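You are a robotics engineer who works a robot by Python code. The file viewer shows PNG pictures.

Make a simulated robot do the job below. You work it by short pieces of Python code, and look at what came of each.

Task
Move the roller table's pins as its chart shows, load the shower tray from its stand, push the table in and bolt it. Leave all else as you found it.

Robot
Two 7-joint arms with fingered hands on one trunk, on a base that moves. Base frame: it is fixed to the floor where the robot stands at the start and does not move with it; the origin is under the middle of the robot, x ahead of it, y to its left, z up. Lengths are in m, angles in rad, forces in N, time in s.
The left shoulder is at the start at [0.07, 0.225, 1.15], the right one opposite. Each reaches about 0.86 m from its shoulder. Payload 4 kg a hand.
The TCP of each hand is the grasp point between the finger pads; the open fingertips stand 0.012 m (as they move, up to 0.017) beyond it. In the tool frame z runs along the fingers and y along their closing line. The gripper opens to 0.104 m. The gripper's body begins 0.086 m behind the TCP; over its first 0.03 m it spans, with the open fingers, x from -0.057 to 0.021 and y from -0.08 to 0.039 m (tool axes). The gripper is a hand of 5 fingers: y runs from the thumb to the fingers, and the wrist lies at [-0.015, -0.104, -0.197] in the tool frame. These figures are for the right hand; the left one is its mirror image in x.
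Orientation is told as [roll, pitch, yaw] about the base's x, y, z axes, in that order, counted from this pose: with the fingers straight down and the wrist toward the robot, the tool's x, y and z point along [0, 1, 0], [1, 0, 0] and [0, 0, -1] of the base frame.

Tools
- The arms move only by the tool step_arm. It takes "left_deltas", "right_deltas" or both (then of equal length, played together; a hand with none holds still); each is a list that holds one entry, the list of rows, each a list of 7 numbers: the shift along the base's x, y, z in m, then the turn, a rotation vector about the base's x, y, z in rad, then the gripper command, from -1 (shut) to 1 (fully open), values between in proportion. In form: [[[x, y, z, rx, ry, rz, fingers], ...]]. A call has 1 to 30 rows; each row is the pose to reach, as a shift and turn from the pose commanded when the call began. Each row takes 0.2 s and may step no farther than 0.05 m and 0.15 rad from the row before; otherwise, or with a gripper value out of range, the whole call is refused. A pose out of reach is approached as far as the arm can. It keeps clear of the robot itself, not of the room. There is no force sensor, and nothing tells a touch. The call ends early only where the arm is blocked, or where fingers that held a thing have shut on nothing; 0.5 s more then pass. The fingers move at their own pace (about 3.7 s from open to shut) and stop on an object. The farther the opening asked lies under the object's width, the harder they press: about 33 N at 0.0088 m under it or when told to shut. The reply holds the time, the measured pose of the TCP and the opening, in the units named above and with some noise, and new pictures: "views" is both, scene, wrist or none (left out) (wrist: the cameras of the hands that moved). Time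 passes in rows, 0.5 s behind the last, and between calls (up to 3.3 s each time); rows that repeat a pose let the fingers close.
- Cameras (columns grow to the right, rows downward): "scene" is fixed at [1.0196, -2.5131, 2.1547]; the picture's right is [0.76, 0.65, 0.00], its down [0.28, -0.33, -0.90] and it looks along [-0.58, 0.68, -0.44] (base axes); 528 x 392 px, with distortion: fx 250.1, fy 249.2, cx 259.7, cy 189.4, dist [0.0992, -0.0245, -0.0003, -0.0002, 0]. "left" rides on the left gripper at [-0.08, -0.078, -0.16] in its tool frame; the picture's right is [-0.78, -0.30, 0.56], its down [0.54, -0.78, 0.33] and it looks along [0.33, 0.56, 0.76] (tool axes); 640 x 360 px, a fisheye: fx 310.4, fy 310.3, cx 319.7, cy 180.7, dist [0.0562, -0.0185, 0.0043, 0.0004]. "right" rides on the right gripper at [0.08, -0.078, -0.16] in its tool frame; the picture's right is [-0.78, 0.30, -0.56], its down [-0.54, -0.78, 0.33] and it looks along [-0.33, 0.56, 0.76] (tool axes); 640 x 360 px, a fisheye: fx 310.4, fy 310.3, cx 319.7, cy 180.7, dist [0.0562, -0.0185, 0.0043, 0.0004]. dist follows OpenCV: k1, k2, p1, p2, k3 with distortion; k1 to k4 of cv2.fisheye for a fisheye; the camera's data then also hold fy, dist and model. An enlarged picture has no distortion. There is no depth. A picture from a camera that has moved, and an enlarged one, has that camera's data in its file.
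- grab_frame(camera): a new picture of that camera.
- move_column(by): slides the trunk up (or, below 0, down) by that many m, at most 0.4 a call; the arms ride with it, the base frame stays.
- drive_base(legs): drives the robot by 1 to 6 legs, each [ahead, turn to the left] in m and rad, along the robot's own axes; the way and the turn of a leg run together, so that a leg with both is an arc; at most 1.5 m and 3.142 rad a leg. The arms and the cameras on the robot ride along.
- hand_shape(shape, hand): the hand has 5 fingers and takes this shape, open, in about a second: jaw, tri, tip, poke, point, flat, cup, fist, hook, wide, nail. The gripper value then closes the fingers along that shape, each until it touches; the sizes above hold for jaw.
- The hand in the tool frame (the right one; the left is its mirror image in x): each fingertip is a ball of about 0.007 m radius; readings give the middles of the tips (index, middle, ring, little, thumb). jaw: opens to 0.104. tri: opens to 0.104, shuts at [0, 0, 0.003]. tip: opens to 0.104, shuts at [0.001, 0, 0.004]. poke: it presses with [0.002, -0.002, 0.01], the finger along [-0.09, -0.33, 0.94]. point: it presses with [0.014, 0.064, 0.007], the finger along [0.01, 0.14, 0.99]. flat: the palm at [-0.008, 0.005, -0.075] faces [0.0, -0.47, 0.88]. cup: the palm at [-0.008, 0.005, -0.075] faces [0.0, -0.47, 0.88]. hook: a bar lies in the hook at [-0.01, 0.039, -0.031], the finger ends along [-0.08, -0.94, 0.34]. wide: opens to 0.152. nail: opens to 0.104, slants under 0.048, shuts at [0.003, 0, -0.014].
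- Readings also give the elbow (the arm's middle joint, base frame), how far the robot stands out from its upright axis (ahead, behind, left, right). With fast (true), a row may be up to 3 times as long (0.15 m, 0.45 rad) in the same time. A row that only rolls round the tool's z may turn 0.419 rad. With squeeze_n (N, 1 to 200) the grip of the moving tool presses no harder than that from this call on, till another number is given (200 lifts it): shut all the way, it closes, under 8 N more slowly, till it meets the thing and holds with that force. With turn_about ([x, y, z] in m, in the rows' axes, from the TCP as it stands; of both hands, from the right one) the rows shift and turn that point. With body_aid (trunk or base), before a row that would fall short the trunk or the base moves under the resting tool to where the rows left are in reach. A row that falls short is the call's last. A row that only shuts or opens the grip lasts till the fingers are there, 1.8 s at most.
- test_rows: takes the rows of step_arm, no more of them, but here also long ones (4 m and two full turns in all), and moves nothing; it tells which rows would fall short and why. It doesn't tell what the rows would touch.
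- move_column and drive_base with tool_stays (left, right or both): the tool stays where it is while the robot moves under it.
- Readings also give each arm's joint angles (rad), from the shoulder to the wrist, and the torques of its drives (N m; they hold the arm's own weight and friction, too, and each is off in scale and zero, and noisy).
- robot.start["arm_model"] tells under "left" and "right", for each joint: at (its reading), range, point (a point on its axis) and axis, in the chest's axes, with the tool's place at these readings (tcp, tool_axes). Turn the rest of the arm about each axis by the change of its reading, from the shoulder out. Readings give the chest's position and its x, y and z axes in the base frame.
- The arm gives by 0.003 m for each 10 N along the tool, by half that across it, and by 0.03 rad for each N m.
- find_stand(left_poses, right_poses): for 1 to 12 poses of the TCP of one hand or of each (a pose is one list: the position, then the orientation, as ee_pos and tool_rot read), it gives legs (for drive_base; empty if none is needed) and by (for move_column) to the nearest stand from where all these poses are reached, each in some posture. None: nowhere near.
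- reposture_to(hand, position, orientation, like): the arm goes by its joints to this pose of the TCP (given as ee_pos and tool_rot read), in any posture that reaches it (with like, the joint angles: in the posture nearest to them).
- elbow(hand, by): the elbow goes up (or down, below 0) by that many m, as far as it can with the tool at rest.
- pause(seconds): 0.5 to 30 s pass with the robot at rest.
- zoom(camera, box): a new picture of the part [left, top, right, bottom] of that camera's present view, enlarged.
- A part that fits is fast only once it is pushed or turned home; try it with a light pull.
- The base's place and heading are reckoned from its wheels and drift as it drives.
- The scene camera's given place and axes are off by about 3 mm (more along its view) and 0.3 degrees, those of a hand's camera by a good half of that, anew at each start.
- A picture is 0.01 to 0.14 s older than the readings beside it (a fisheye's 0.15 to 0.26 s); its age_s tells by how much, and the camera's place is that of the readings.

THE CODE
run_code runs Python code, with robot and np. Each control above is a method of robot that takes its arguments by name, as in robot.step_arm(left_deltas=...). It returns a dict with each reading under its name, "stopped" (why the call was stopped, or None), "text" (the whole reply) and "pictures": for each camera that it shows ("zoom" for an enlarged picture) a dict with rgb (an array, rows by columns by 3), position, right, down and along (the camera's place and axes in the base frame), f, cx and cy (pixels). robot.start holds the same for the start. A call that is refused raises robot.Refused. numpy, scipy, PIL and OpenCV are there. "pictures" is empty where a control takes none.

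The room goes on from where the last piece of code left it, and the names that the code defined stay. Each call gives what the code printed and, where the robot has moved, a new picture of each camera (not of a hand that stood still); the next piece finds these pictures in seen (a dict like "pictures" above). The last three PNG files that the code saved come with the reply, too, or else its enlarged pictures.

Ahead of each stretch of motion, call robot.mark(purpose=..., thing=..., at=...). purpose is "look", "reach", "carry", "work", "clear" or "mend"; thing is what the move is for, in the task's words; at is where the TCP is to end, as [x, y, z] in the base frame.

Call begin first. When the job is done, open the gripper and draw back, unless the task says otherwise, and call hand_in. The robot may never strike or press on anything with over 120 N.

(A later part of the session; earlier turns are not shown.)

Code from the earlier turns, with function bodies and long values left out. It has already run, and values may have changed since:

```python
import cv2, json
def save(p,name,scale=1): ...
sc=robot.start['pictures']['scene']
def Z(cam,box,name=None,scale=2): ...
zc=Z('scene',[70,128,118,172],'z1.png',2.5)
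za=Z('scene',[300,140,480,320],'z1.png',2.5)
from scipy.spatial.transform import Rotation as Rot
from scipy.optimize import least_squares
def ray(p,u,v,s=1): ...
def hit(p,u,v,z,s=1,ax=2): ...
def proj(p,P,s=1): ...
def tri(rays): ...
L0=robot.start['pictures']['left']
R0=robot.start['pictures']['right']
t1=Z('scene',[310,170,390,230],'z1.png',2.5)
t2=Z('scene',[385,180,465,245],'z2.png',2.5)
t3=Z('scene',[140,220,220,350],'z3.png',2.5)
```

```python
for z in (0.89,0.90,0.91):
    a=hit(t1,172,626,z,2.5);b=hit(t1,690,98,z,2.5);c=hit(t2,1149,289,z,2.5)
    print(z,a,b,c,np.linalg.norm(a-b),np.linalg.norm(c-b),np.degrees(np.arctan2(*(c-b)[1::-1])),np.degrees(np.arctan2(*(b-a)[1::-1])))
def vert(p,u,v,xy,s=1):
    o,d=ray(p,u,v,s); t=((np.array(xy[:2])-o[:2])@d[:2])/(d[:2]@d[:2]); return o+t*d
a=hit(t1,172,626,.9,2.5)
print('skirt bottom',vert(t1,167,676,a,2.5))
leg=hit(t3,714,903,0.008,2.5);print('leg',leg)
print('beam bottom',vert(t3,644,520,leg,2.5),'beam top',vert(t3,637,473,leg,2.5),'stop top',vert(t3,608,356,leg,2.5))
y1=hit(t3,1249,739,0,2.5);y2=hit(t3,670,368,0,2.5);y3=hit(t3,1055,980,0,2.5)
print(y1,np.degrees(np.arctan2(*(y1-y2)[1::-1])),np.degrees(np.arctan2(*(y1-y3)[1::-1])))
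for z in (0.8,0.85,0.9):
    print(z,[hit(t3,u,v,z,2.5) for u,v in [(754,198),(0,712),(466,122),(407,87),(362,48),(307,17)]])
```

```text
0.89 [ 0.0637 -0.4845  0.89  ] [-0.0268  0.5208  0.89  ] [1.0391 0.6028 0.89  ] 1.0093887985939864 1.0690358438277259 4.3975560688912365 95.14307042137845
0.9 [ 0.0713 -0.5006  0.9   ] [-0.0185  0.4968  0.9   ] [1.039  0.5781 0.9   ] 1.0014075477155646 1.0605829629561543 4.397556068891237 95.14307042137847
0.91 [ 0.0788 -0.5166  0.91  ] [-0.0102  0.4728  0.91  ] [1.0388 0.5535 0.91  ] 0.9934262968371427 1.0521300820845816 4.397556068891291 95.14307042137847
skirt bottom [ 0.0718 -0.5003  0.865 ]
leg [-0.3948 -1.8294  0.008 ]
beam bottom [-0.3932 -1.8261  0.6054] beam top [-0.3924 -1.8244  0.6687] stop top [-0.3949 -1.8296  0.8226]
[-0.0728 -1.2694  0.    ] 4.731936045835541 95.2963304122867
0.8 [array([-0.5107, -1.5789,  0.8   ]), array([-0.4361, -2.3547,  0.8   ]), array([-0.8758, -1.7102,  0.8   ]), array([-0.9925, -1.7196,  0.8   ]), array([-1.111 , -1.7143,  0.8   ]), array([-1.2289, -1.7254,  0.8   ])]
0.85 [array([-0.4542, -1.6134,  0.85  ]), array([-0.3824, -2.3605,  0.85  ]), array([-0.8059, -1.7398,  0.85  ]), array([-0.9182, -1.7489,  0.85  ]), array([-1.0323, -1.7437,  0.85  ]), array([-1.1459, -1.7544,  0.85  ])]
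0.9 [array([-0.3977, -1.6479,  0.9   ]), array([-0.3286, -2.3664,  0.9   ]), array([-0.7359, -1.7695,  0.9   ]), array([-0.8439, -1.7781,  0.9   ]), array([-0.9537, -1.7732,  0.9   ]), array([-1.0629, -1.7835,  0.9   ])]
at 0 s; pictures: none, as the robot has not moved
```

```python
TH=np.radians(5.1)
EX=np.array([np.cos(TH),np.sin(TH),0]);EY=np.array([-np.sin(TH),np.cos(TH),0]);EZ=np.array([0,0,1.])
def ortho(pics,O,U,V,w,h,res):
    uu,vv=np.meshgrid(np.arange(w),np.arange(h))
    P=O+uu.reshape(-1,1)*res*U+vv.reshape(-1,1)*res*V
    out=np.zeros((h,w,3),np.uint8)
    for p in pics:
        uv=proj(p,P).reshape(h,w,2).astype(np.float32)
        H,W=p['rgb'].shape[:2]
        front=((P-p['position'])@p['along']).reshape(h,w)>0
        m=front&(uv[...,0]>=0)&(uv[...,0]<=W-1)&(uv[...,1]>=0)&(uv[...,1]<=H-1)
        im=cv2.remap(p['rgb'],uv[...,0],uv[...,1],cv2.INTER_CUBIC)
        out[m]=im[m]
    return out
zc2=Z('scene',[48,106,128,172])
# chart plane
o,d=ray(sc,86,141); C=o+d*((-2.3-o@EX)/(d@EX)); print(C)
im=ortho([zc2,zc],C-0.35*EY+0.4*EZ,EY,-EZ,1000,1150,0.0007)
save(im,'z1.png')
tabs=[Z('scene',[x,y,x+88,y+66]) for x in (0,60,120) for y in (160,210,260,310)]
im=ortho([sc]+tabs,-2.6*EX-3.0*EY+0.83*EZ,EY,EX,900,1150,0.002)
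save(np.clip(im*1.6,0,255).astype(np.uint8),'z2.png')
im=ortho([za,t1,t2],np.array([1.2,0.7,0.9]),np.array([0,-1.,0]),np.array([-1.,0,0]),1000,1000,0.0014)
save(im,'z3.png')
```

```text
[-2.1629 -1.6387  1.3991]
at 0 s; pictures: z1.png, z2.png, z3.png
```

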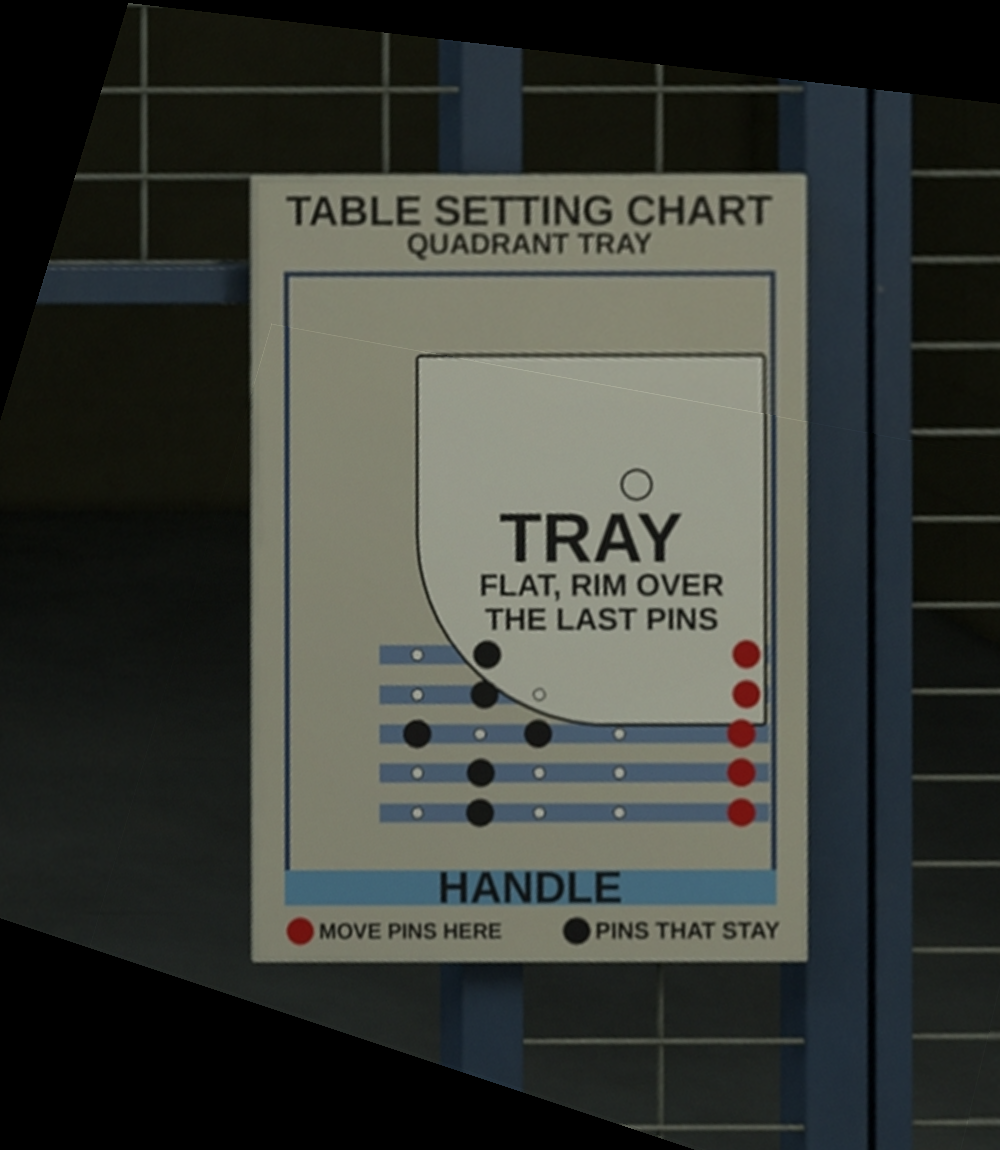

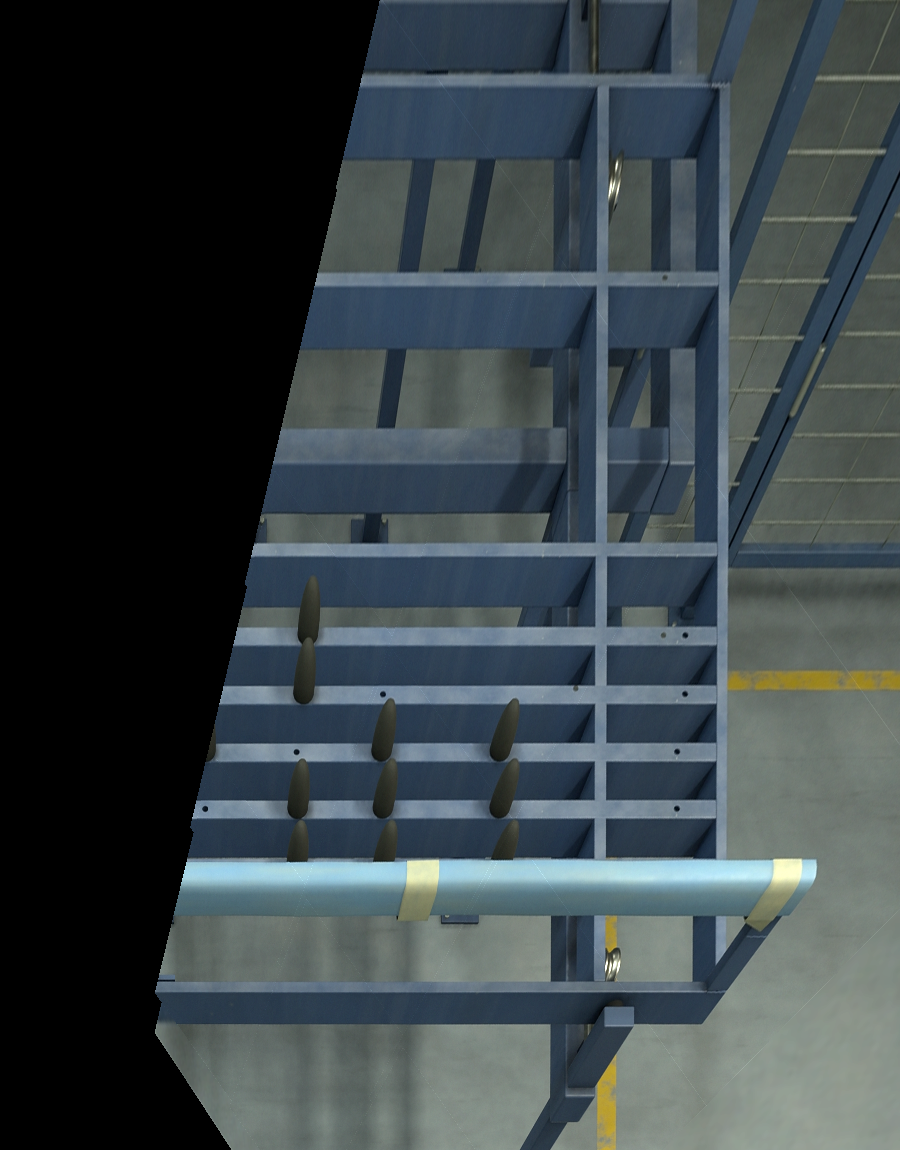

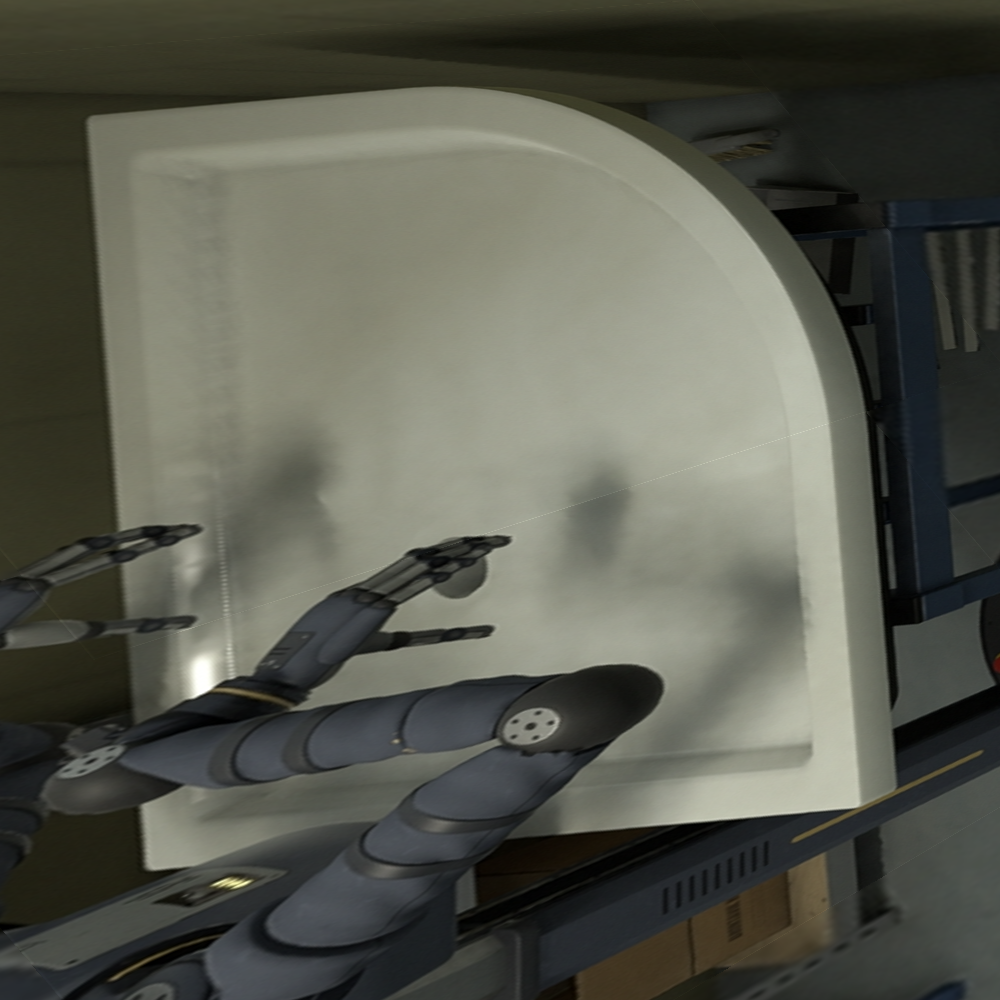

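```python
fl=[Z('scene',[x,y,x+132,y+98]) for x in (130,240,350,396) for y in (140,220,294)]
im=ortho([sc]+fl,-3.0*EX+1.8*EY,EX,-EY,1150,1150,0.004)
im=np.clip(im*1.7,0,255).astype(np.uint8)
for X in np.arange(-3,1.6,0.5):
    u=int((X+3)/0.004);cv2.line(im,(u,0),(u,1149),(255,255,0),1);cv2.putText(im,str(X),(u+2,14),0,0.5,(255,255,255))
for Y in np.arange(-2.5,1.8,0.5):
    v=int((1.8-Y)/0.004);cv2.line(im,(0,v),(1149,v),(255,255,0),1);cv2.putText(im,str(Y),(2,v-2),0,0.5,(255,255,255))
save(im,'z1.png')
def bright(p,g=0.6): return (255*((p['rgb'] if isinstance(p,dict) else p)/255.)**g).astype(np.uint8)
t4=Z('scene',[335,205,430,275]);save(bright(t4),'z2.png',2.5)
t5=Z('left',[440,190,600,320]);save(bright(t5),'z3.png',2)
```

```text
at 0 s; pictures: z1.png, z2.png, z3.png
```

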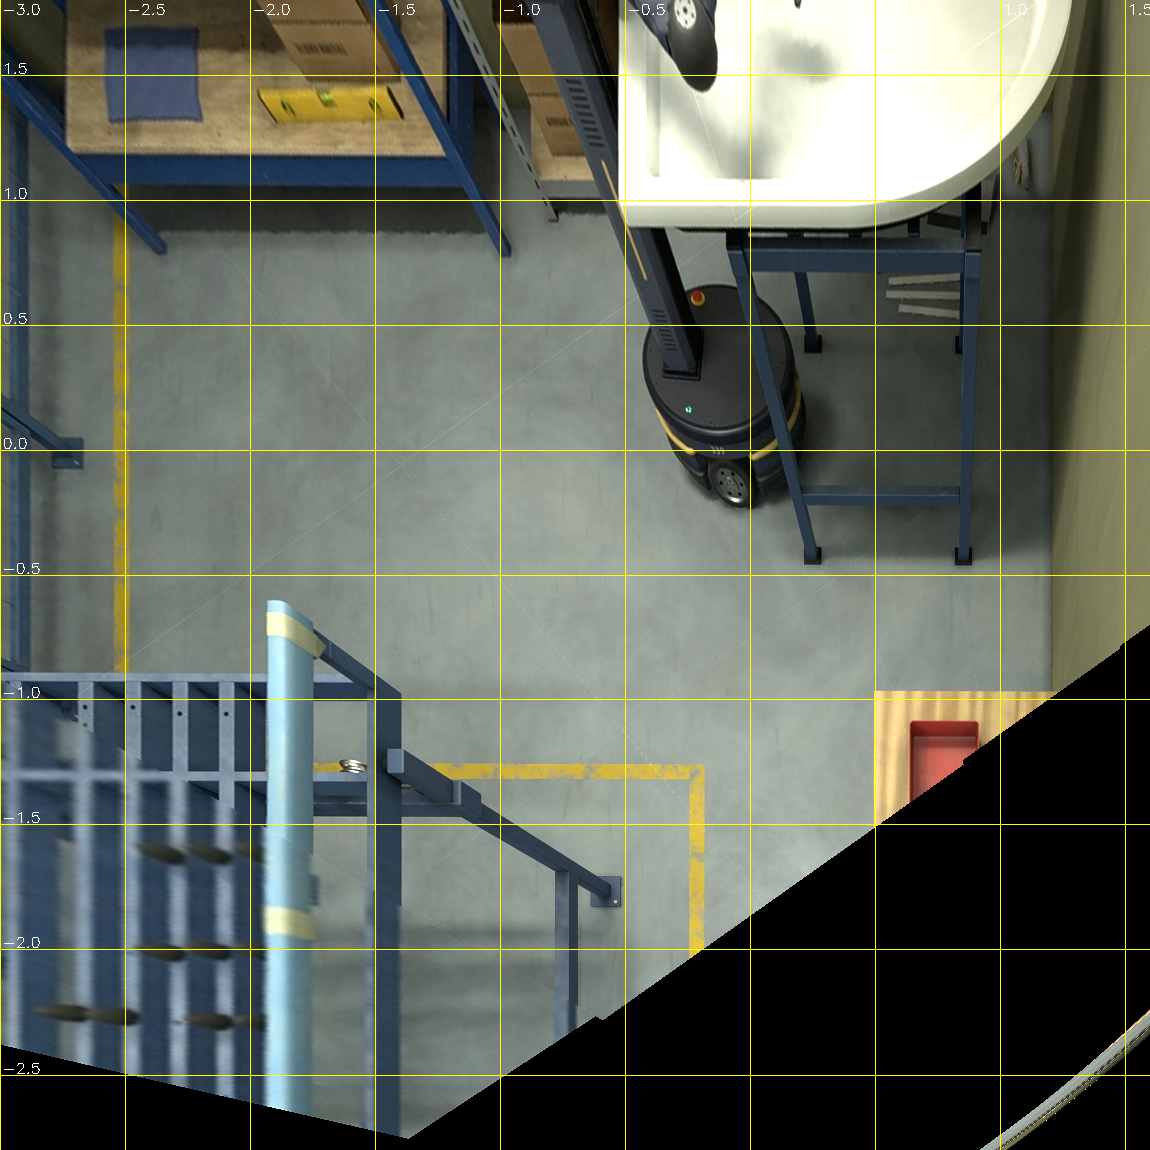

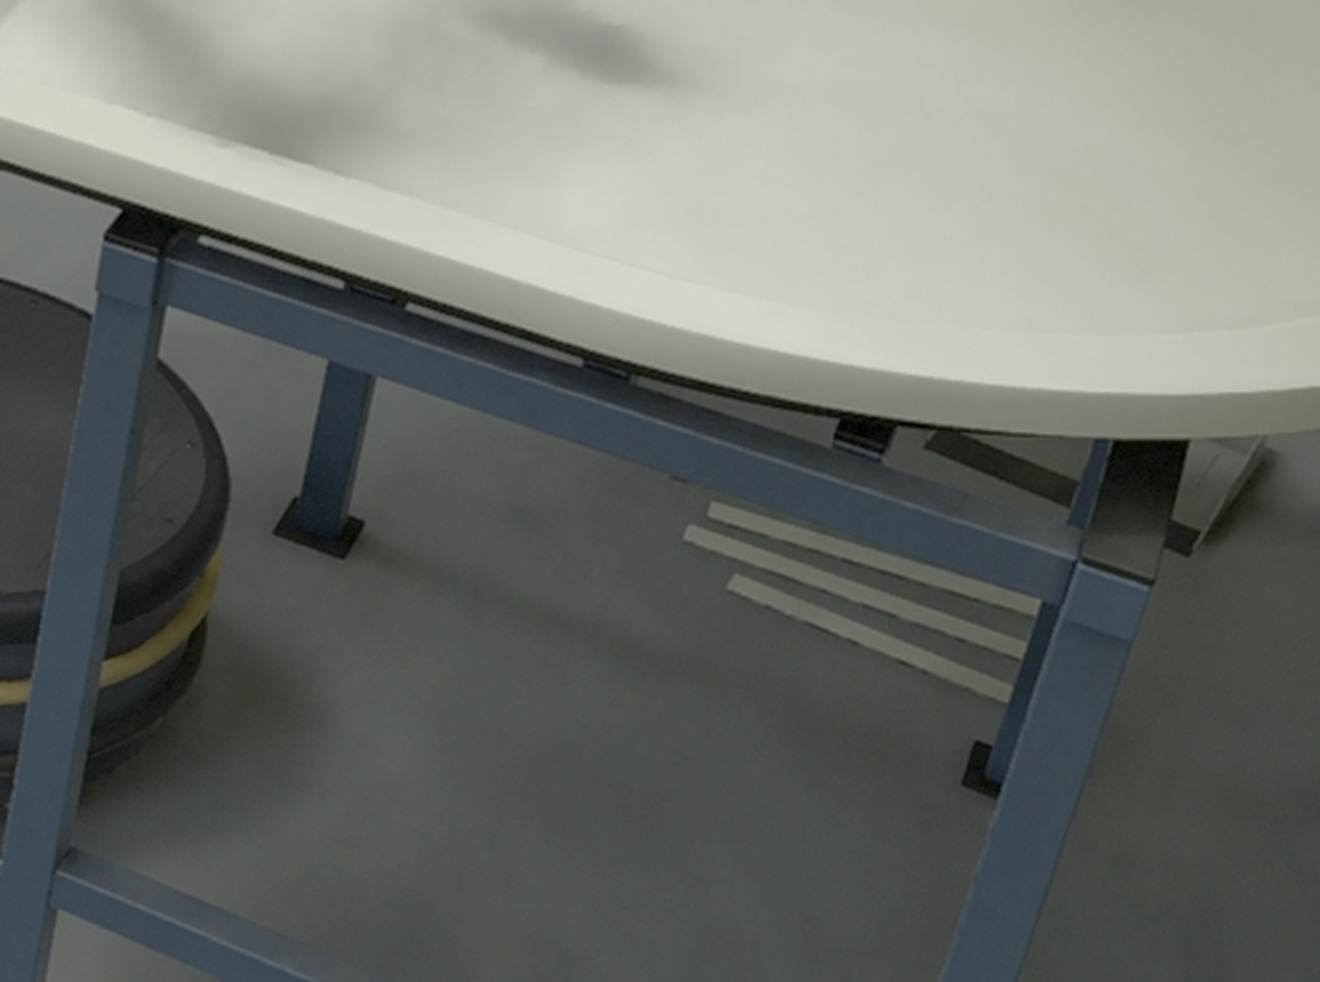

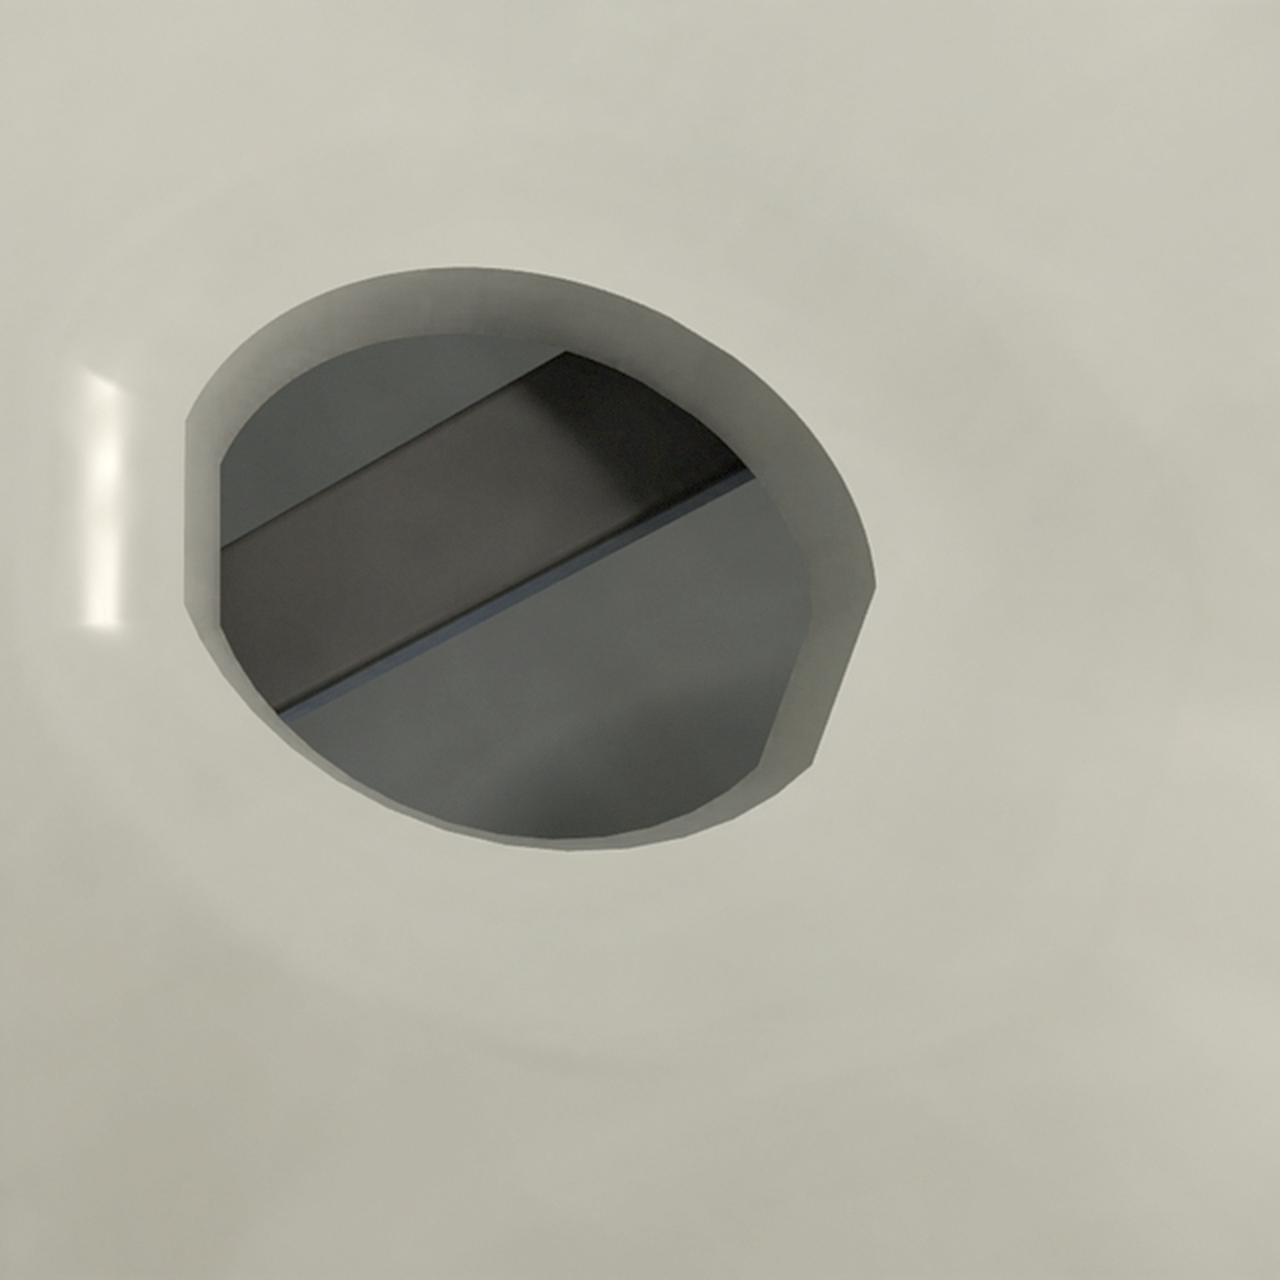

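```python
AM=robot.start['arm_model']
RD=np.array([[0,1,0],[1,0,0],[0,0,-1.]]).T
def rpy2R(r): return Rot.from_euler('xyz',r).as_matrix()@RD
def R2rpy(R): return Rot.from_matrix(R@RD.T).as_euler('xyz')
def Rz(a): return Rot.from_rotvec([0,0,a]).as_matrix()
def rod(a,t):
    K=np.array([[0,-a[2],a[1]],[a[2],0,-a[0]],[-a[1],a[0],0]]);return np.eye(3)+np.sin(t)*K+(1-np.cos(t))*K@K
def fk(h,q):
    m=AM[h];R=np.eye(3);t=np.zeros(3);pts=[];axs=[]
    for i in range(7):
        a=np.array(m['axis'][i]);a=a/np.linalg.norm(a);p=np.array(m['point'][i])
        pts.append(R@p+t);axs.append(R@a)
        Ri=rod(a,q[i]-m['at'][i]);t=t+R@(p-Ri@p);R=R@Ri
    return R@np.array(m['tcp'])+t,R@np.array(m['tool_axes']).T,np.array(pts),np.array(axs)
def ik(h,p,R,q0,w=0.002):
    rg=np.array(AM[h]['range'])
    def f(q):
        P,RR,_,_=fk(h,q);return np.r_[P-p,0.3*Rot.from_matrix(RR@R.T).as_rotvec(),w*(q-q0)]
    s=least_squares(f,np.clip(q0,rg[:,0]+.03,rg[:,1]-.03),bounds=(rg[:,0]+.02,rg[:,1]-.02))
    return s.x,np.linalg.norm(s.fun[:6])
for h in ('left','right'):
    q=np.array(AM[h]['at'])
    for e in (0.035,0.3,0.6,0.9,1.2,2.5):
        q2=q.copy();q2[3]=e;pts=fk(h,q2)[2];print(h,e,np.linalg.norm(pts[5]-pts[1]))
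def room(P): P=np.array(P);return np.stack([P@EX,P@EY,P[...,2]],-1)
def unroom(P): return P[0]*EX+P[1]*EY+P[2]*EZ
# stand top
f2c=hit(za,710,932,0.005,2.5);print(room(f2c),vert(t4,1153,581,f2c,2.5))
for z in (0.82,0.83,0.84):print(z,[room(hit(t4,u,v,z,2.5)) for u,v in [(1153,581),(1080,559),(104,236),(0,168),(500,332),(835,445),(882,457)]])
print([room(x) for x in (hit(t1,172,626,.9,2.5),hit(t1,690,98,.9,2.5),hit(t2,1149,289,.9,2.5))])
l1=Z('left',[140,50,230,130]);save(l1,'z1.png',1.5)
r1=Z('right',[0,75,100,185]);save(r1,'z2.png',1.5)
h1=Z('scene',[358,168,402,204]);save(bright(h1,.7),'z3.png',2.5)
```

```text
left 0.035 0.6406060680566271
left 0.3 0.6388130995993643
left 0.6 0.623291516658216
left 0.9 0.5937874718110019
left 1.2 0.5509660053124628
left 2.5 0.24059712324163388
right 0.035 0.6406121588805752
right 0.3 0.6388106169129977
right 0.6 0.6232793966126601
right 0.9 0.5937659964507422
right 1.2 0.5509356692632327
right 2.5 0.24053888500751522
[ 0.8747 -0.4318  0.005 ] [ 0.9096 -0.3523  0.7824]
0.82 [array([ 0.8724, -0.4911,  0.82  ]), array([ 0.8345, -0.493 ,  0.82  ]), array([ 0.2427, -0.4875,  0.82  ]), array([ 0.1532, -0.4449,  0.82  ]), array([ 0.4925, -0.4493,  0.82  ]), array([ 0.6943, -0.4554,  0.82  ]), array([ 0.7204, -0.452 ,  0.82  ])]
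0.83 [array([ 0.8718, -0.5068,  0.83  ]), array([ 0.8342, -0.5087,  0.83  ]), array([ 0.2468, -0.5033,  0.83  ]), array([ 0.158, -0.461,  0.83 ]), array([ 0.4947, -0.4654,  0.83  ]), array([ 0.695 , -0.4715,  0.83  ]), array([ 0.7209, -0.468 ,  0.83  ])]
0.84 [array([ 0.8712, -0.5226,  0.84  ]), array([ 0.8338, -0.5244,  0.84  ]), array([ 0.2509, -0.5191,  0.84  ]), array([ 0.1628, -0.4771,  0.84  ]), array([ 0.4969, -0.4815,  0.84  ]), array([ 0.6958, -0.4875,  0.84  ]), array([ 0.7215, -0.4841,  0.84  ])]
[array([ 0.0265, -0.5049,  0.9   ]), array([0.0257, 0.4965, 0.9   ]), array([1.0862, 0.4835, 0.9   ])]
at 0 s; pictures: z1.png, z2.png, z3.png
```

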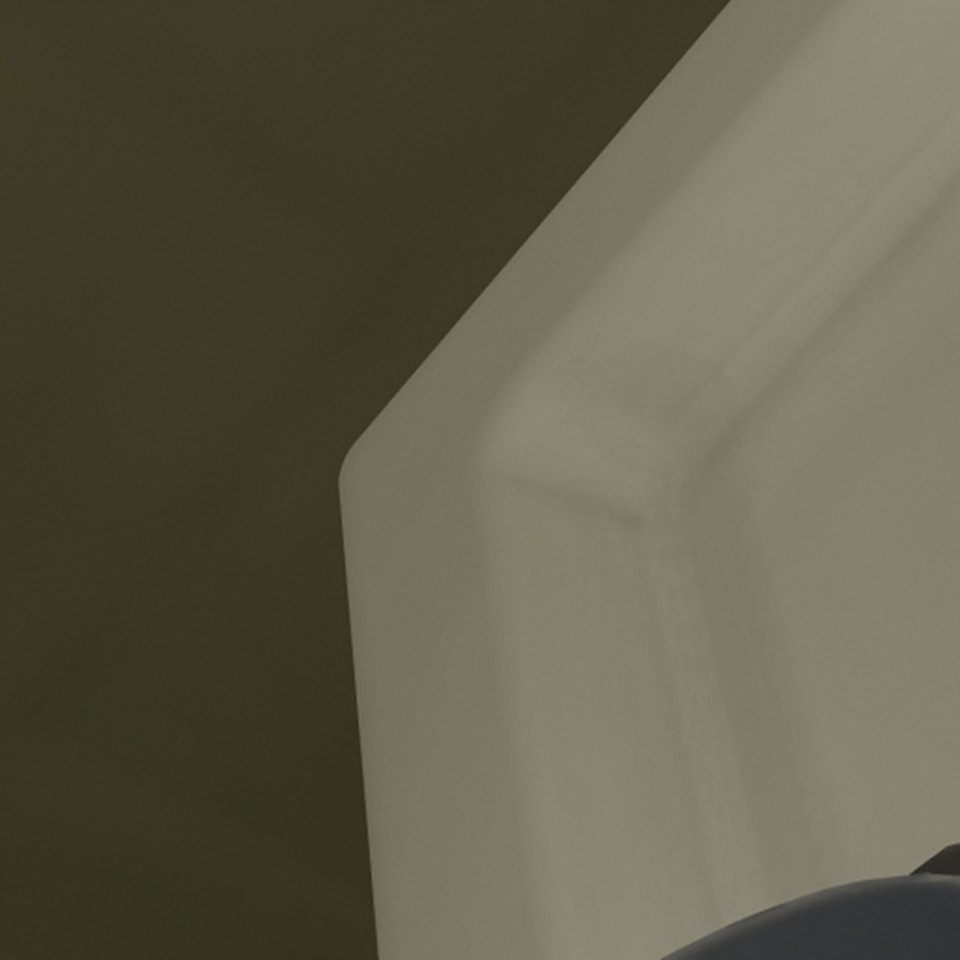

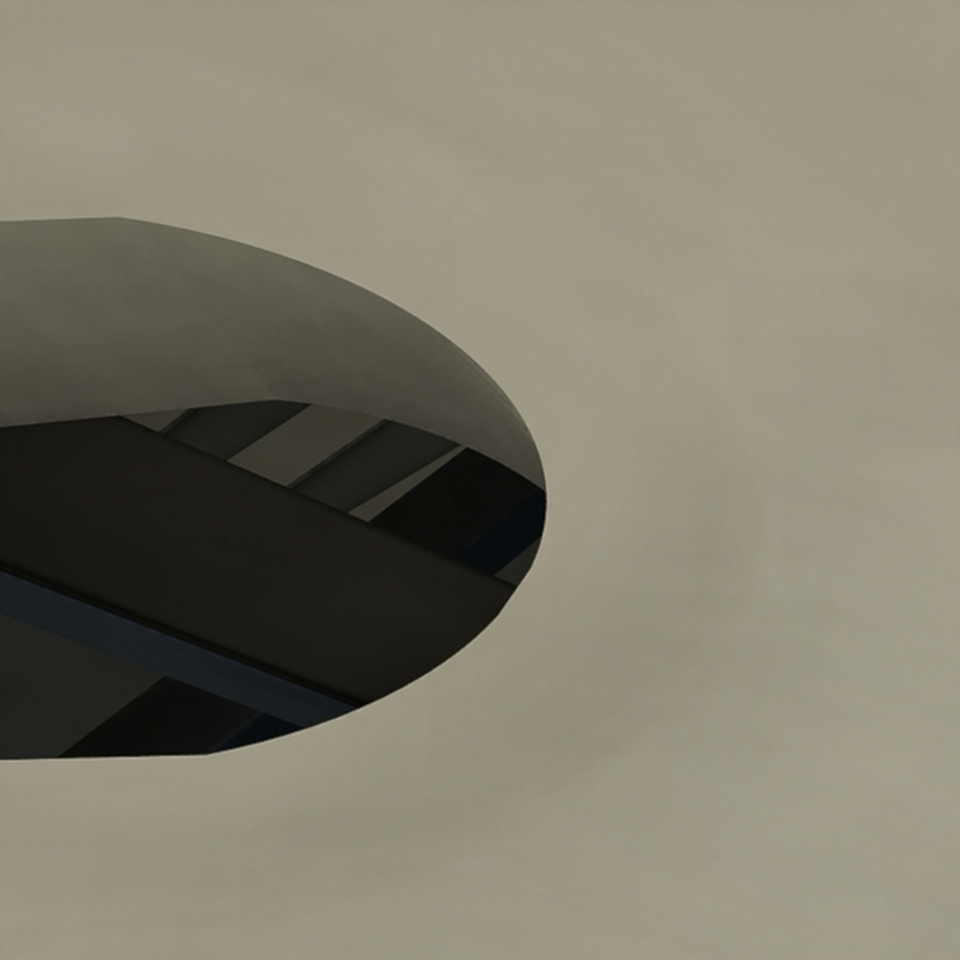

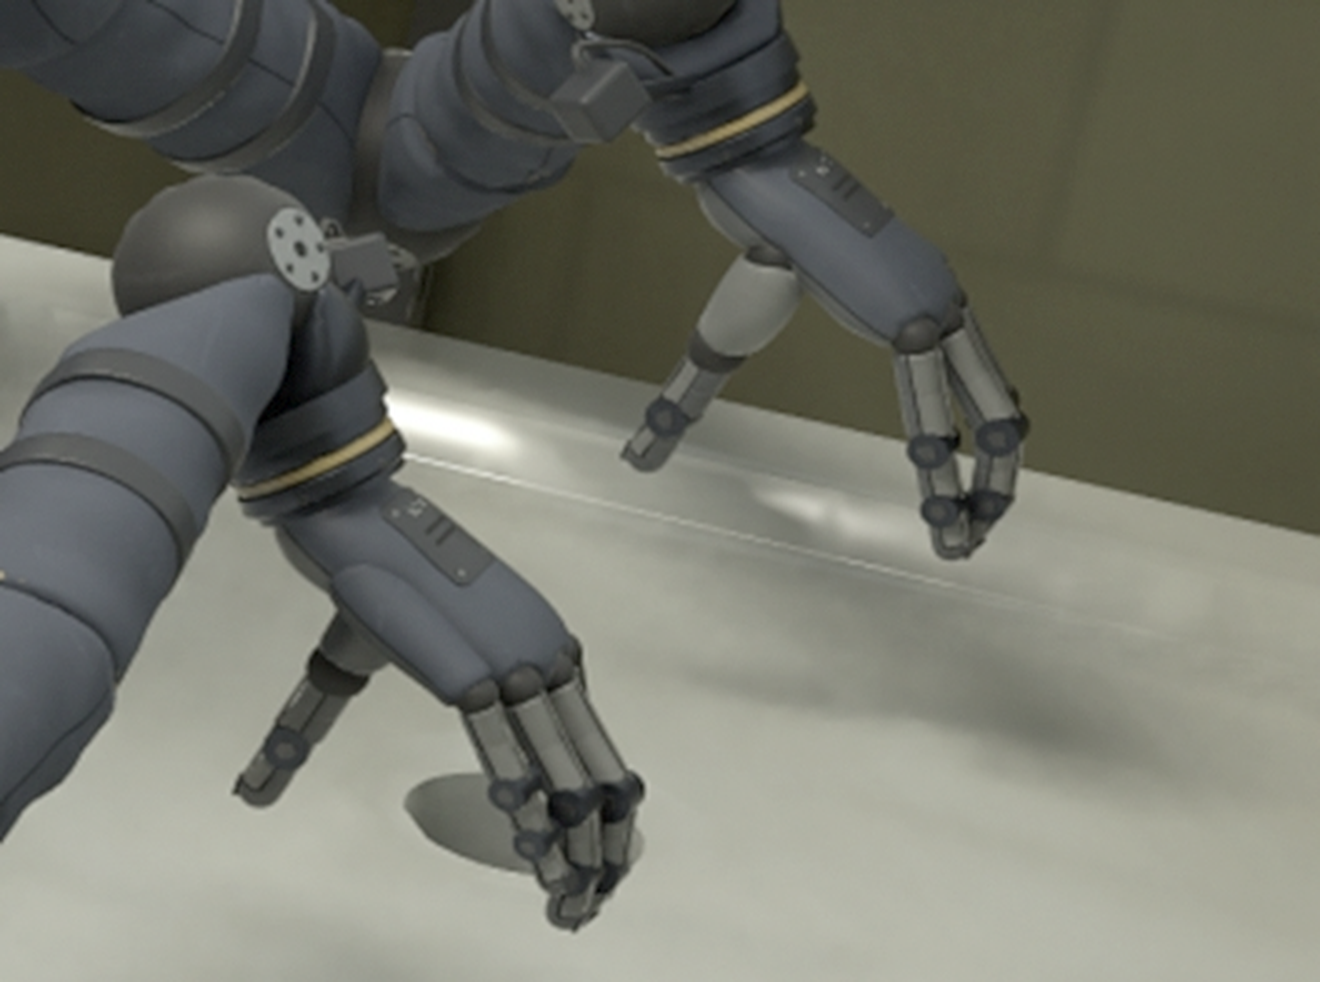

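```python
S=robot.start
def pose(h,S_=None):
    S_=S_ or S
    return np.array(S_[h+'_ee_pos']),rpy2R(S_[h+'_tool_rot'])
for h in ('left','right'):
    p,R=pose(h);print(h,proj(h1,p+np.array(S[h+'_fingertips'])@R.T,2.5)[[0,4]])
print(tri([ray(l1,343,464,1.5),ray(t2,1146,291,2.5)]))
for z in (0.89,0.9):print([room(hit(l1,u,v,z,1.5)) for u,v in [(730,0),(360,440),(340,490),(380,959)]])
print(tri([ray(t5,186,420,2),ray(r1,119,217,1.5)]),tri([ray(t5,221,466,2),ray(r1,273,400,1.5)]))
def sideR(h,pitch,gam):
    s=1 if h=='left' else -1
    z=np.array([0,-s*np.cos(pitch),-np.sin(pitch)]);y=np.array([0,s*np.sin(pitch),-np.cos(pitch)])
    z=z*np.cos(gam)+np.array([1,0,0])*np.sin(gam)
    return np.stack([np.cross(y,z),y,z],1)
for pitch in (10,20,30):
  for gam in (15,25):
    for h in ('left','right'):
        s=1 if h=='left' else -1
        R=sideR(h,np.radians(pitch),np.radians(gam));p=np.array([0.53,s*0.48,0.88-1.12])
        q,e=ik(h,p,R,np.array(AM[h]['at']));pts=fk(h,q)[2]
        print(pitch,gam,h,q,round(e,4),pts[3],np.linalg.norm(pts[5]-pts[1]).round(3))
```

```text
left [[991.2791 574.14  ]
 [685.3335 485.3214]]
right [[628.0564 917.4164]
 [301.2108 823.4072]]
(array([1.0375, 0.5633, 0.9016]), [0.0023, 0.0023])
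[array([1.1155, 0.3098, 0.89  ]), array([1.1132, 0.4733, 0.89  ]), array([1.1006, 0.4837, 0.89  ]), array([0.8985, 0.484 , 0.89  ])]
[array([1.0859, 0.3027, 0.9   ]), array([1.0837, 0.4596, 0.9   ]), array([1.0716, 0.4696, 0.9   ]), array([0.8777, 0.4699, 0.9   ])]
(array([0.4379, 0.1759, 0.8516]), [0.0001, 0.0001]) (array([0.4375, 0.176 , 0.804 ]), [0.0002, 0.0002])
10 15 left [ 0.6344  0.8116  0.2255  0.9597  1.2616 -1.9613  1.4824] 0.0 [ 0.2182  0.4673 -0.1687] 0.586
10 15 right [ 0.6328  1.0325 -0.2202  0.9603 -1.4343  1.7272 -1.6381] 0.0 [ 0.1879 -0.5062 -0.1278] 0.586
10 25 left [ 0.4805  0.7473  0.4134  1.1701  1.2241 -1.9033  1.6556] 0.0 [ 0.1954  0.4551 -0.2013] 0.556
10 25 right [ 0.4119  0.8865  0.2307  1.1708 -1.6815  1.7511 -1.4493] 0.0 [ 0.1698 -0.4837 -0.18  ] 0.556
20 15 left [ 0.5943  0.8135  0.2207  1.12    1.1602 -1.9463  1.5241] 0.0 [ 0.2111  0.4677 -0.1742] 0.564
20 15 right [ 0.6447  1.1469 -0.3913  1.1206 -1.4153  1.5935 -1.5715] 0.0 [ 0.1704 -0.5227 -0.1029] 0.563
20 25 left [ 0.4634  0.7341  0.4086  1.3038  1.0913 -1.9037  1.6617] 0.0 [ 0.1934  0.4518 -0.2062] 0.533
20 25 right [ 0.3937  0.8729  0.256   1.3045 -1.8392  1.7581 -1.4207] 0.0 [ 0.1676 -0.4812 -0.1847] 0.533
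30 15 left [ 0.5663  0.8094  0.2076  1.2641  1.0414 -1.9426  1.5566] 0.0 [ 0.2069  0.4666 -0.1791] 0.54
30 15 right [ 0.7899  1.2714 -0.695   1.2647 -1.4049  1.4475 -1.4941] 0.0 [ 0.1585 -0.5366 -0.0662] 0.54
30 25 left [ 0.4493  0.7195  0.3902  1.4288  0.9544 -1.9061  1.6619] 0.0 [ 0.1921  0.4481 -0.211 ] 0.51
30 25 right [ 0.3789  0.8673  0.2503  1.4294 -1.9834  1.7618 -1.3951] 0.0 [ 0.1654 -0.48   -0.1875] 0.51
at 0 s; pictures: none, as the robot has not moved
```

```python
cal=[]
for h,uv in (('left',(646,451)),('right',(260,785))):
    p,R=pose(h);cal.append((ray(h1,*uv,2.5),p+R@np.array([0,-0.059,0.0023])))
def fitscene(cal):
    def f(x):
        Rc=Rot.from_rotvec(x[:3]).as_matrix();r=[]
        for (o,d),P in cal: r+=list(np.cross(P-o-x[3:],Rc@d)/0.002)
        return np.r_[r,x[:3]/0.005,x[3:]/0.003]
    s=least_squares(f,np.zeros(6));return s.x
SC=fitscene(cal);print(SC)
def cor(p):
    Rc=Rot.from_rotvec(SC[:3]).as_matrix();q=dict(p)
    for k in('right','down','along'):q[k]=Rc@p[k]
    q['position']=p['position']+SC[3:];return q
P,e=tri([ray(l1,343,464,1.5),ray(cor(t2),1146,291,2.5)]);print(P,e)
for z in (0.89,0.895,0.9):
    a=hit(cor(t1),172,626,z,2.5);b=hit(cor(t1),690,98,z,2.5);c=hit(cor(t2),1149,289,z,2.5)
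    print(z,room([a,b,c]).ravel(),np.linalg.norm(a-b),np.linalg.norm(c-b),np.degrees(np.arctan2(*(c-b)[1::-1])),np.degrees(np.arctan2(*(b-a)[1::-1])))
for n,(u,v) in dict(f1=(374,777),f2=(697,924),f3=(500,563),f4=(765,657)).items(): print(n,room(hit(cor(za),u,v,0.003,2.5)))
leg=hit(cor(t3),714,903,0.008,2.5);print('leg',room(leg),vert(cor(t3),608,356,leg,2.5))
f2c=hit(cor(za),710,932,0.005,2.5);print(room(f2c),vert(cor(t4),1153,581,f2c,2.5))
y1=hit(cor(t3),1249,739,0,2.5);y2=hit(cor(t3),670,368,0,2.5);y3=hit(cor(t3),1055,980,0,2.5)
print(y1,np.degrees(np.arctan2(*(y1-y2)[1::-1])),np.degrees(np.arctan2(*(y1-y3)[1::-1])))
# side view of robot at plane y=-0.06
im=ortho([cor(za)],np.array([-0.4,-0.06,1.5]),np.array([1.,0,0]),-EZ,700,1000,0.0015)
for X in np.arange(-0.4,0.6,0.1):
    u=int((X+.4)/0.0015);cv2.line(im,(u,0),(u,1149),(255,255,0),1);cv2.putText(im,'%.1f'%X,(u+2,14),0,0.5,(255,255,255))
for Y in np.arange(0,1.5,0.1):
    v=int((1.5-Y)/0.0015);cv2.line(im,(0,v),(1149,v),(255,255,0),1);cv2.putText(im,'%.1f'%Y,(2,v-2),0,0.5,(255,255,255))
save(bright(im,.7),'z1.png')
p,R=pose('left')
im=ortho([cor(h1)],p+np.array([-0.16,-0.003,0.24]),np.array([1.,0,0]),-EZ,900,900,0.0003)
im=bright(im,.7)
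for X in np.arange(-0.16,0.11,0.02):
    u=int((X+.16)/0.0003);cv2.line(im,(u,0),(u,1149),(255,255,0),1);cv2.putText(im,'%.2f'%X,(u+2,14),0,0.5,(255,255,255))
for Y in np.arange(-0.24,0.03,0.02):
    v=int((Y+.24)/0.0003);cv2.line(im,(0,v),(1149,v),(255,255,0),1);cv2.putText(im,'%.2f'%Y,(2,v-2),0,0.5,(255,255,255))
save(im,'z2.png')
```

```text
[-0.0027 -0.0034 -0.0045  0.0007 -0.0002 -0.0005]
[1.0568 0.5735 0.8911] [0.0015, 0.0015]
0.89 [ 0.04   -0.5043  0.89    0.0456  0.4903  0.89    1.1049  0.4807  0.89  ] 0.994634249804885 1.0594141782018174 4.579638003607332 94.78029138489964
0.895 [ 0.043  -0.5125  0.895   0.0485  0.4781  0.895   1.1037  0.4686  0.895 ] 0.9907003100554175 1.055224023330723 4.579638003607336 94.78029138489964
0.9 [ 0.046  -0.5208  0.9     0.0515  0.4659  0.9     1.1025  0.4564  0.9   ] 0.9867663703059505 1.0510338684596288 4.57963800360734 94.78029138489964
f1 [ 0.2693 -0.4404  0.003 ]
f2 [ 0.8694 -0.4391  0.003 ]
f3 [0.2738 0.4025 0.003 ]
f4 [0.8607 0.4051 0.003 ]
leg [-0.5404 -1.7904  0.008 ] [-0.3789 -1.8309  0.8228]
[ 0.8915 -0.4457  0.005 ] [ 0.925  -0.3648  0.7813]
[-0.0554 -1.2749  0.    ] 4.5845753392803985 94.96054570257178
at 0 s; pictures: z1.png, z2.png
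```

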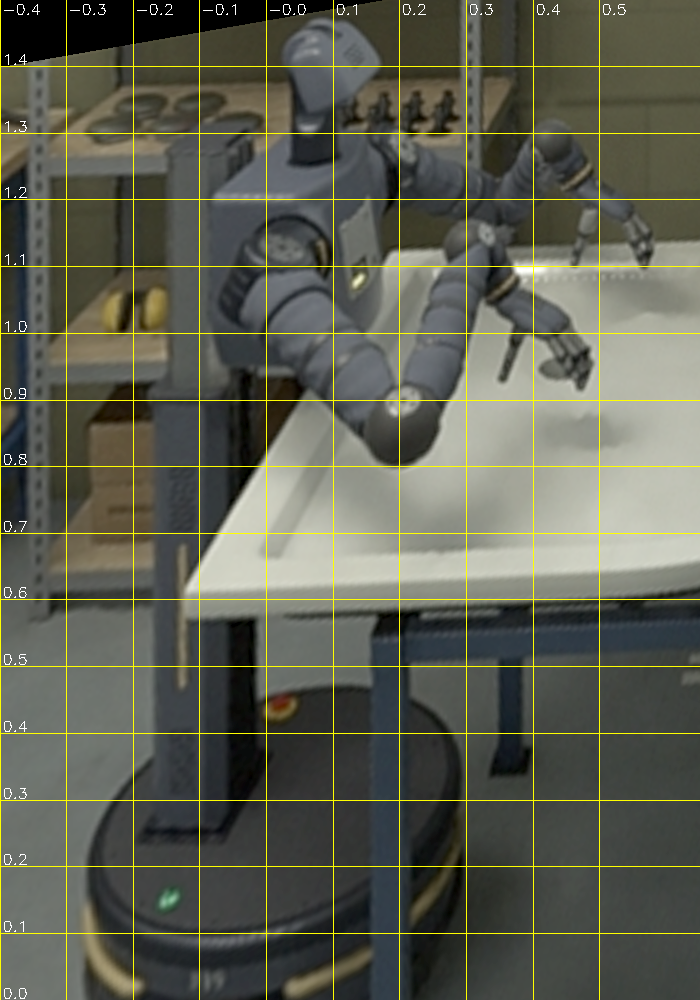

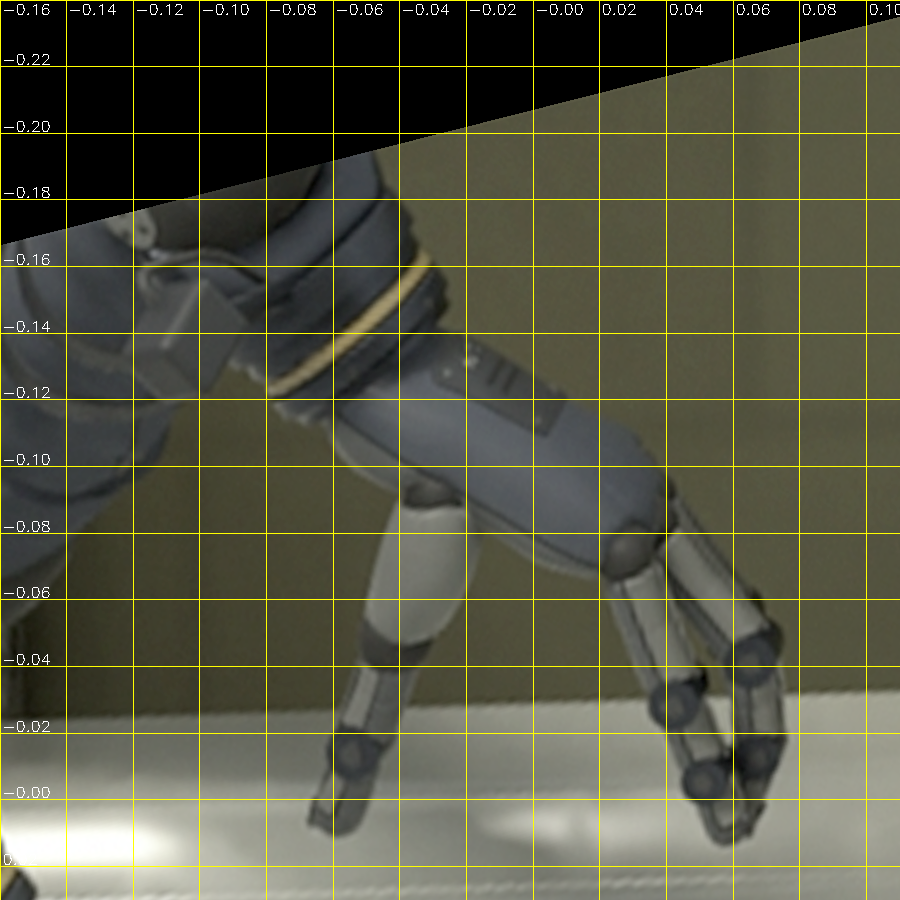

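```python
TH=np.radians(4.75)
EX=np.array([np.cos(TH),np.sin(TH),0]);EY=np.array([-np.sin(TH),np.cos(TH),0])
im=ortho([cor(za),cor(t1),cor(t2)],unroom([1.2,0.6,0.89]),-EY,-EX,1200,1250,0.001)
for X in np.arange(0,1.2,0.1):
    v=int(round((1.2-X)*1000));cv2.line(im,(0,v),(1200,v),(255,0,0),1);cv2.putText(im,'%.1f'%X,(2,v-2),0,0.5,(255,255,255))
for Y in np.arange(-0.5,0.6,0.1):
    u=int(round((0.6-Y)*1000));cv2.line(im,(u,0),(u,1250),(255,0,0),1);cv2.putText(im,'%.1f'%Y,(u+2,14),0,0.5,(255,255,255))
save(im,'z1.png')
from scipy.interpolate import PchipInterpolator
from scipy.spatial.transform import Slerp
GR={'left':1.,'right':1.}
def g_of(w): return float(np.clip(w/0.104*2-1,-1,1))
def mkrows(plan,step=0.04,rstep=0.12):
    # plan: hand -> list of (p,R,g[,n]); same number of waypoints per hand
    W={h:[(*pose(h),GR[h])]+[tuple(w) for w in ws] for h,ws in plan.items()}
    m=len(next(iter(W.values())));ns=[]
    for i in range(1,m):
        n=1
        for w in W.values():
            n=max(n,np.linalg.norm(w[i][0]-w[i-1][0])/step,Rot.from_matrix(w[i][1]@w[i-1][1].T).magnitude()/rstep,w[i][3] if len(w[i])>3 else 1)
        ns.append(int(np.ceil(n-1e-6)))
    T=np.r_[0,np.cumsum(ns)];t=np.arange(1,T[-1]+1);out={}
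    for h,w in W.items():
        P=PchipInterpolator(T,np.array([x[0] for x in w]))(t)
        Rr=Slerp(T,Rot.from_matrix([x[1] for x in w]))(t)
        g=np.interp(t,T,[x[2] for x in w])
        rows=np.c_[P-w[0][0],(Rr*Rot.from_matrix(w[0][1]).inv()).as_rotvec(),g]
        if np.linalg.norm(np.diff(np.r_[np.zeros((1,3)),rows[:,:3]],axis=0),axis=1).max()>0.0495: return mkrows(plan,step*0.93,rstep)
        out[h+'_deltas']=[rows.tolist()]
    return out
def upd(r,show=True,hands=('left','right')):
    global S
    S={**S,**r}
    if show:
        print('t',r.get('time'),'stopped',r.get('stopped'),'base',r.get('robot x, y, heading'),'chest z',r['chest position'][2])
        for h in hands: print(' ',h,r[h+'_ee_pos'],r[h+'_tool_rot'],'w',r[h+'_gripper_width'],'q',r[h+'_joint angles'],'tau',r[h+'_joint torques'],'el',r[h+'_elbow'])
    return r
def run(rows,show=True,**kw):
    r=robot.step_arm(**rows,**kw)
    for k,v in rows.items(): GR[k.split('_')[0]]=v[0][-1][6]
    upd(r,show,[k.split('_')[0] for k in rows])
    ex=[l for l in r['text'].split('\n') if not l.startswith(('time','left_','right_','trunk travel','robot x','stands','chest'))]
    if ex: print('  NOTE',ex)
    return r
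rad=np.radians
XG=0.546
edge={'left':0.489,'right':-0.507}
plan={}
for h in ('left','right'):
    s=1 if h=='left' else -1
    p0,R0_=pose(h)
    R2=Rz(TH)@sideR(h,rad(42),rad(25));R3=Rz(TH)@sideR(h,rad(28),rad(25))
    plan[h]=[(unroom([XG-0.01,edge[h]+s*0.005,0.985]),R2,1),(unroom([XG,edge[h]+s*0.035,0.895]),R3,1,4)]
rows=mkrows(plan);print(len(rows['left_deltas'][0]));print(robot.test_rows(**rows)['text'])
```

```text
21
every row is in reach
left fingertips at the last pose, as now bent (base frame): [[0.506, 0.595, 0.843], [0.491, 0.587, 0.838], [0.475, 0.583, 0.836], [0.452, 0.589, 0.844], [0.504, 0.538, 0.946]]
right fingertips at the last pose, as now bent (base frame): [[0.598, -0.522, 0.845], [0.583, -0.516, 0.84], [0.566, -0.515, 0.838], [0.545, -0.525, 0.845], [0.588, -0.466, 0.947]]
at 0 s; pictures: scene, z1.png
```

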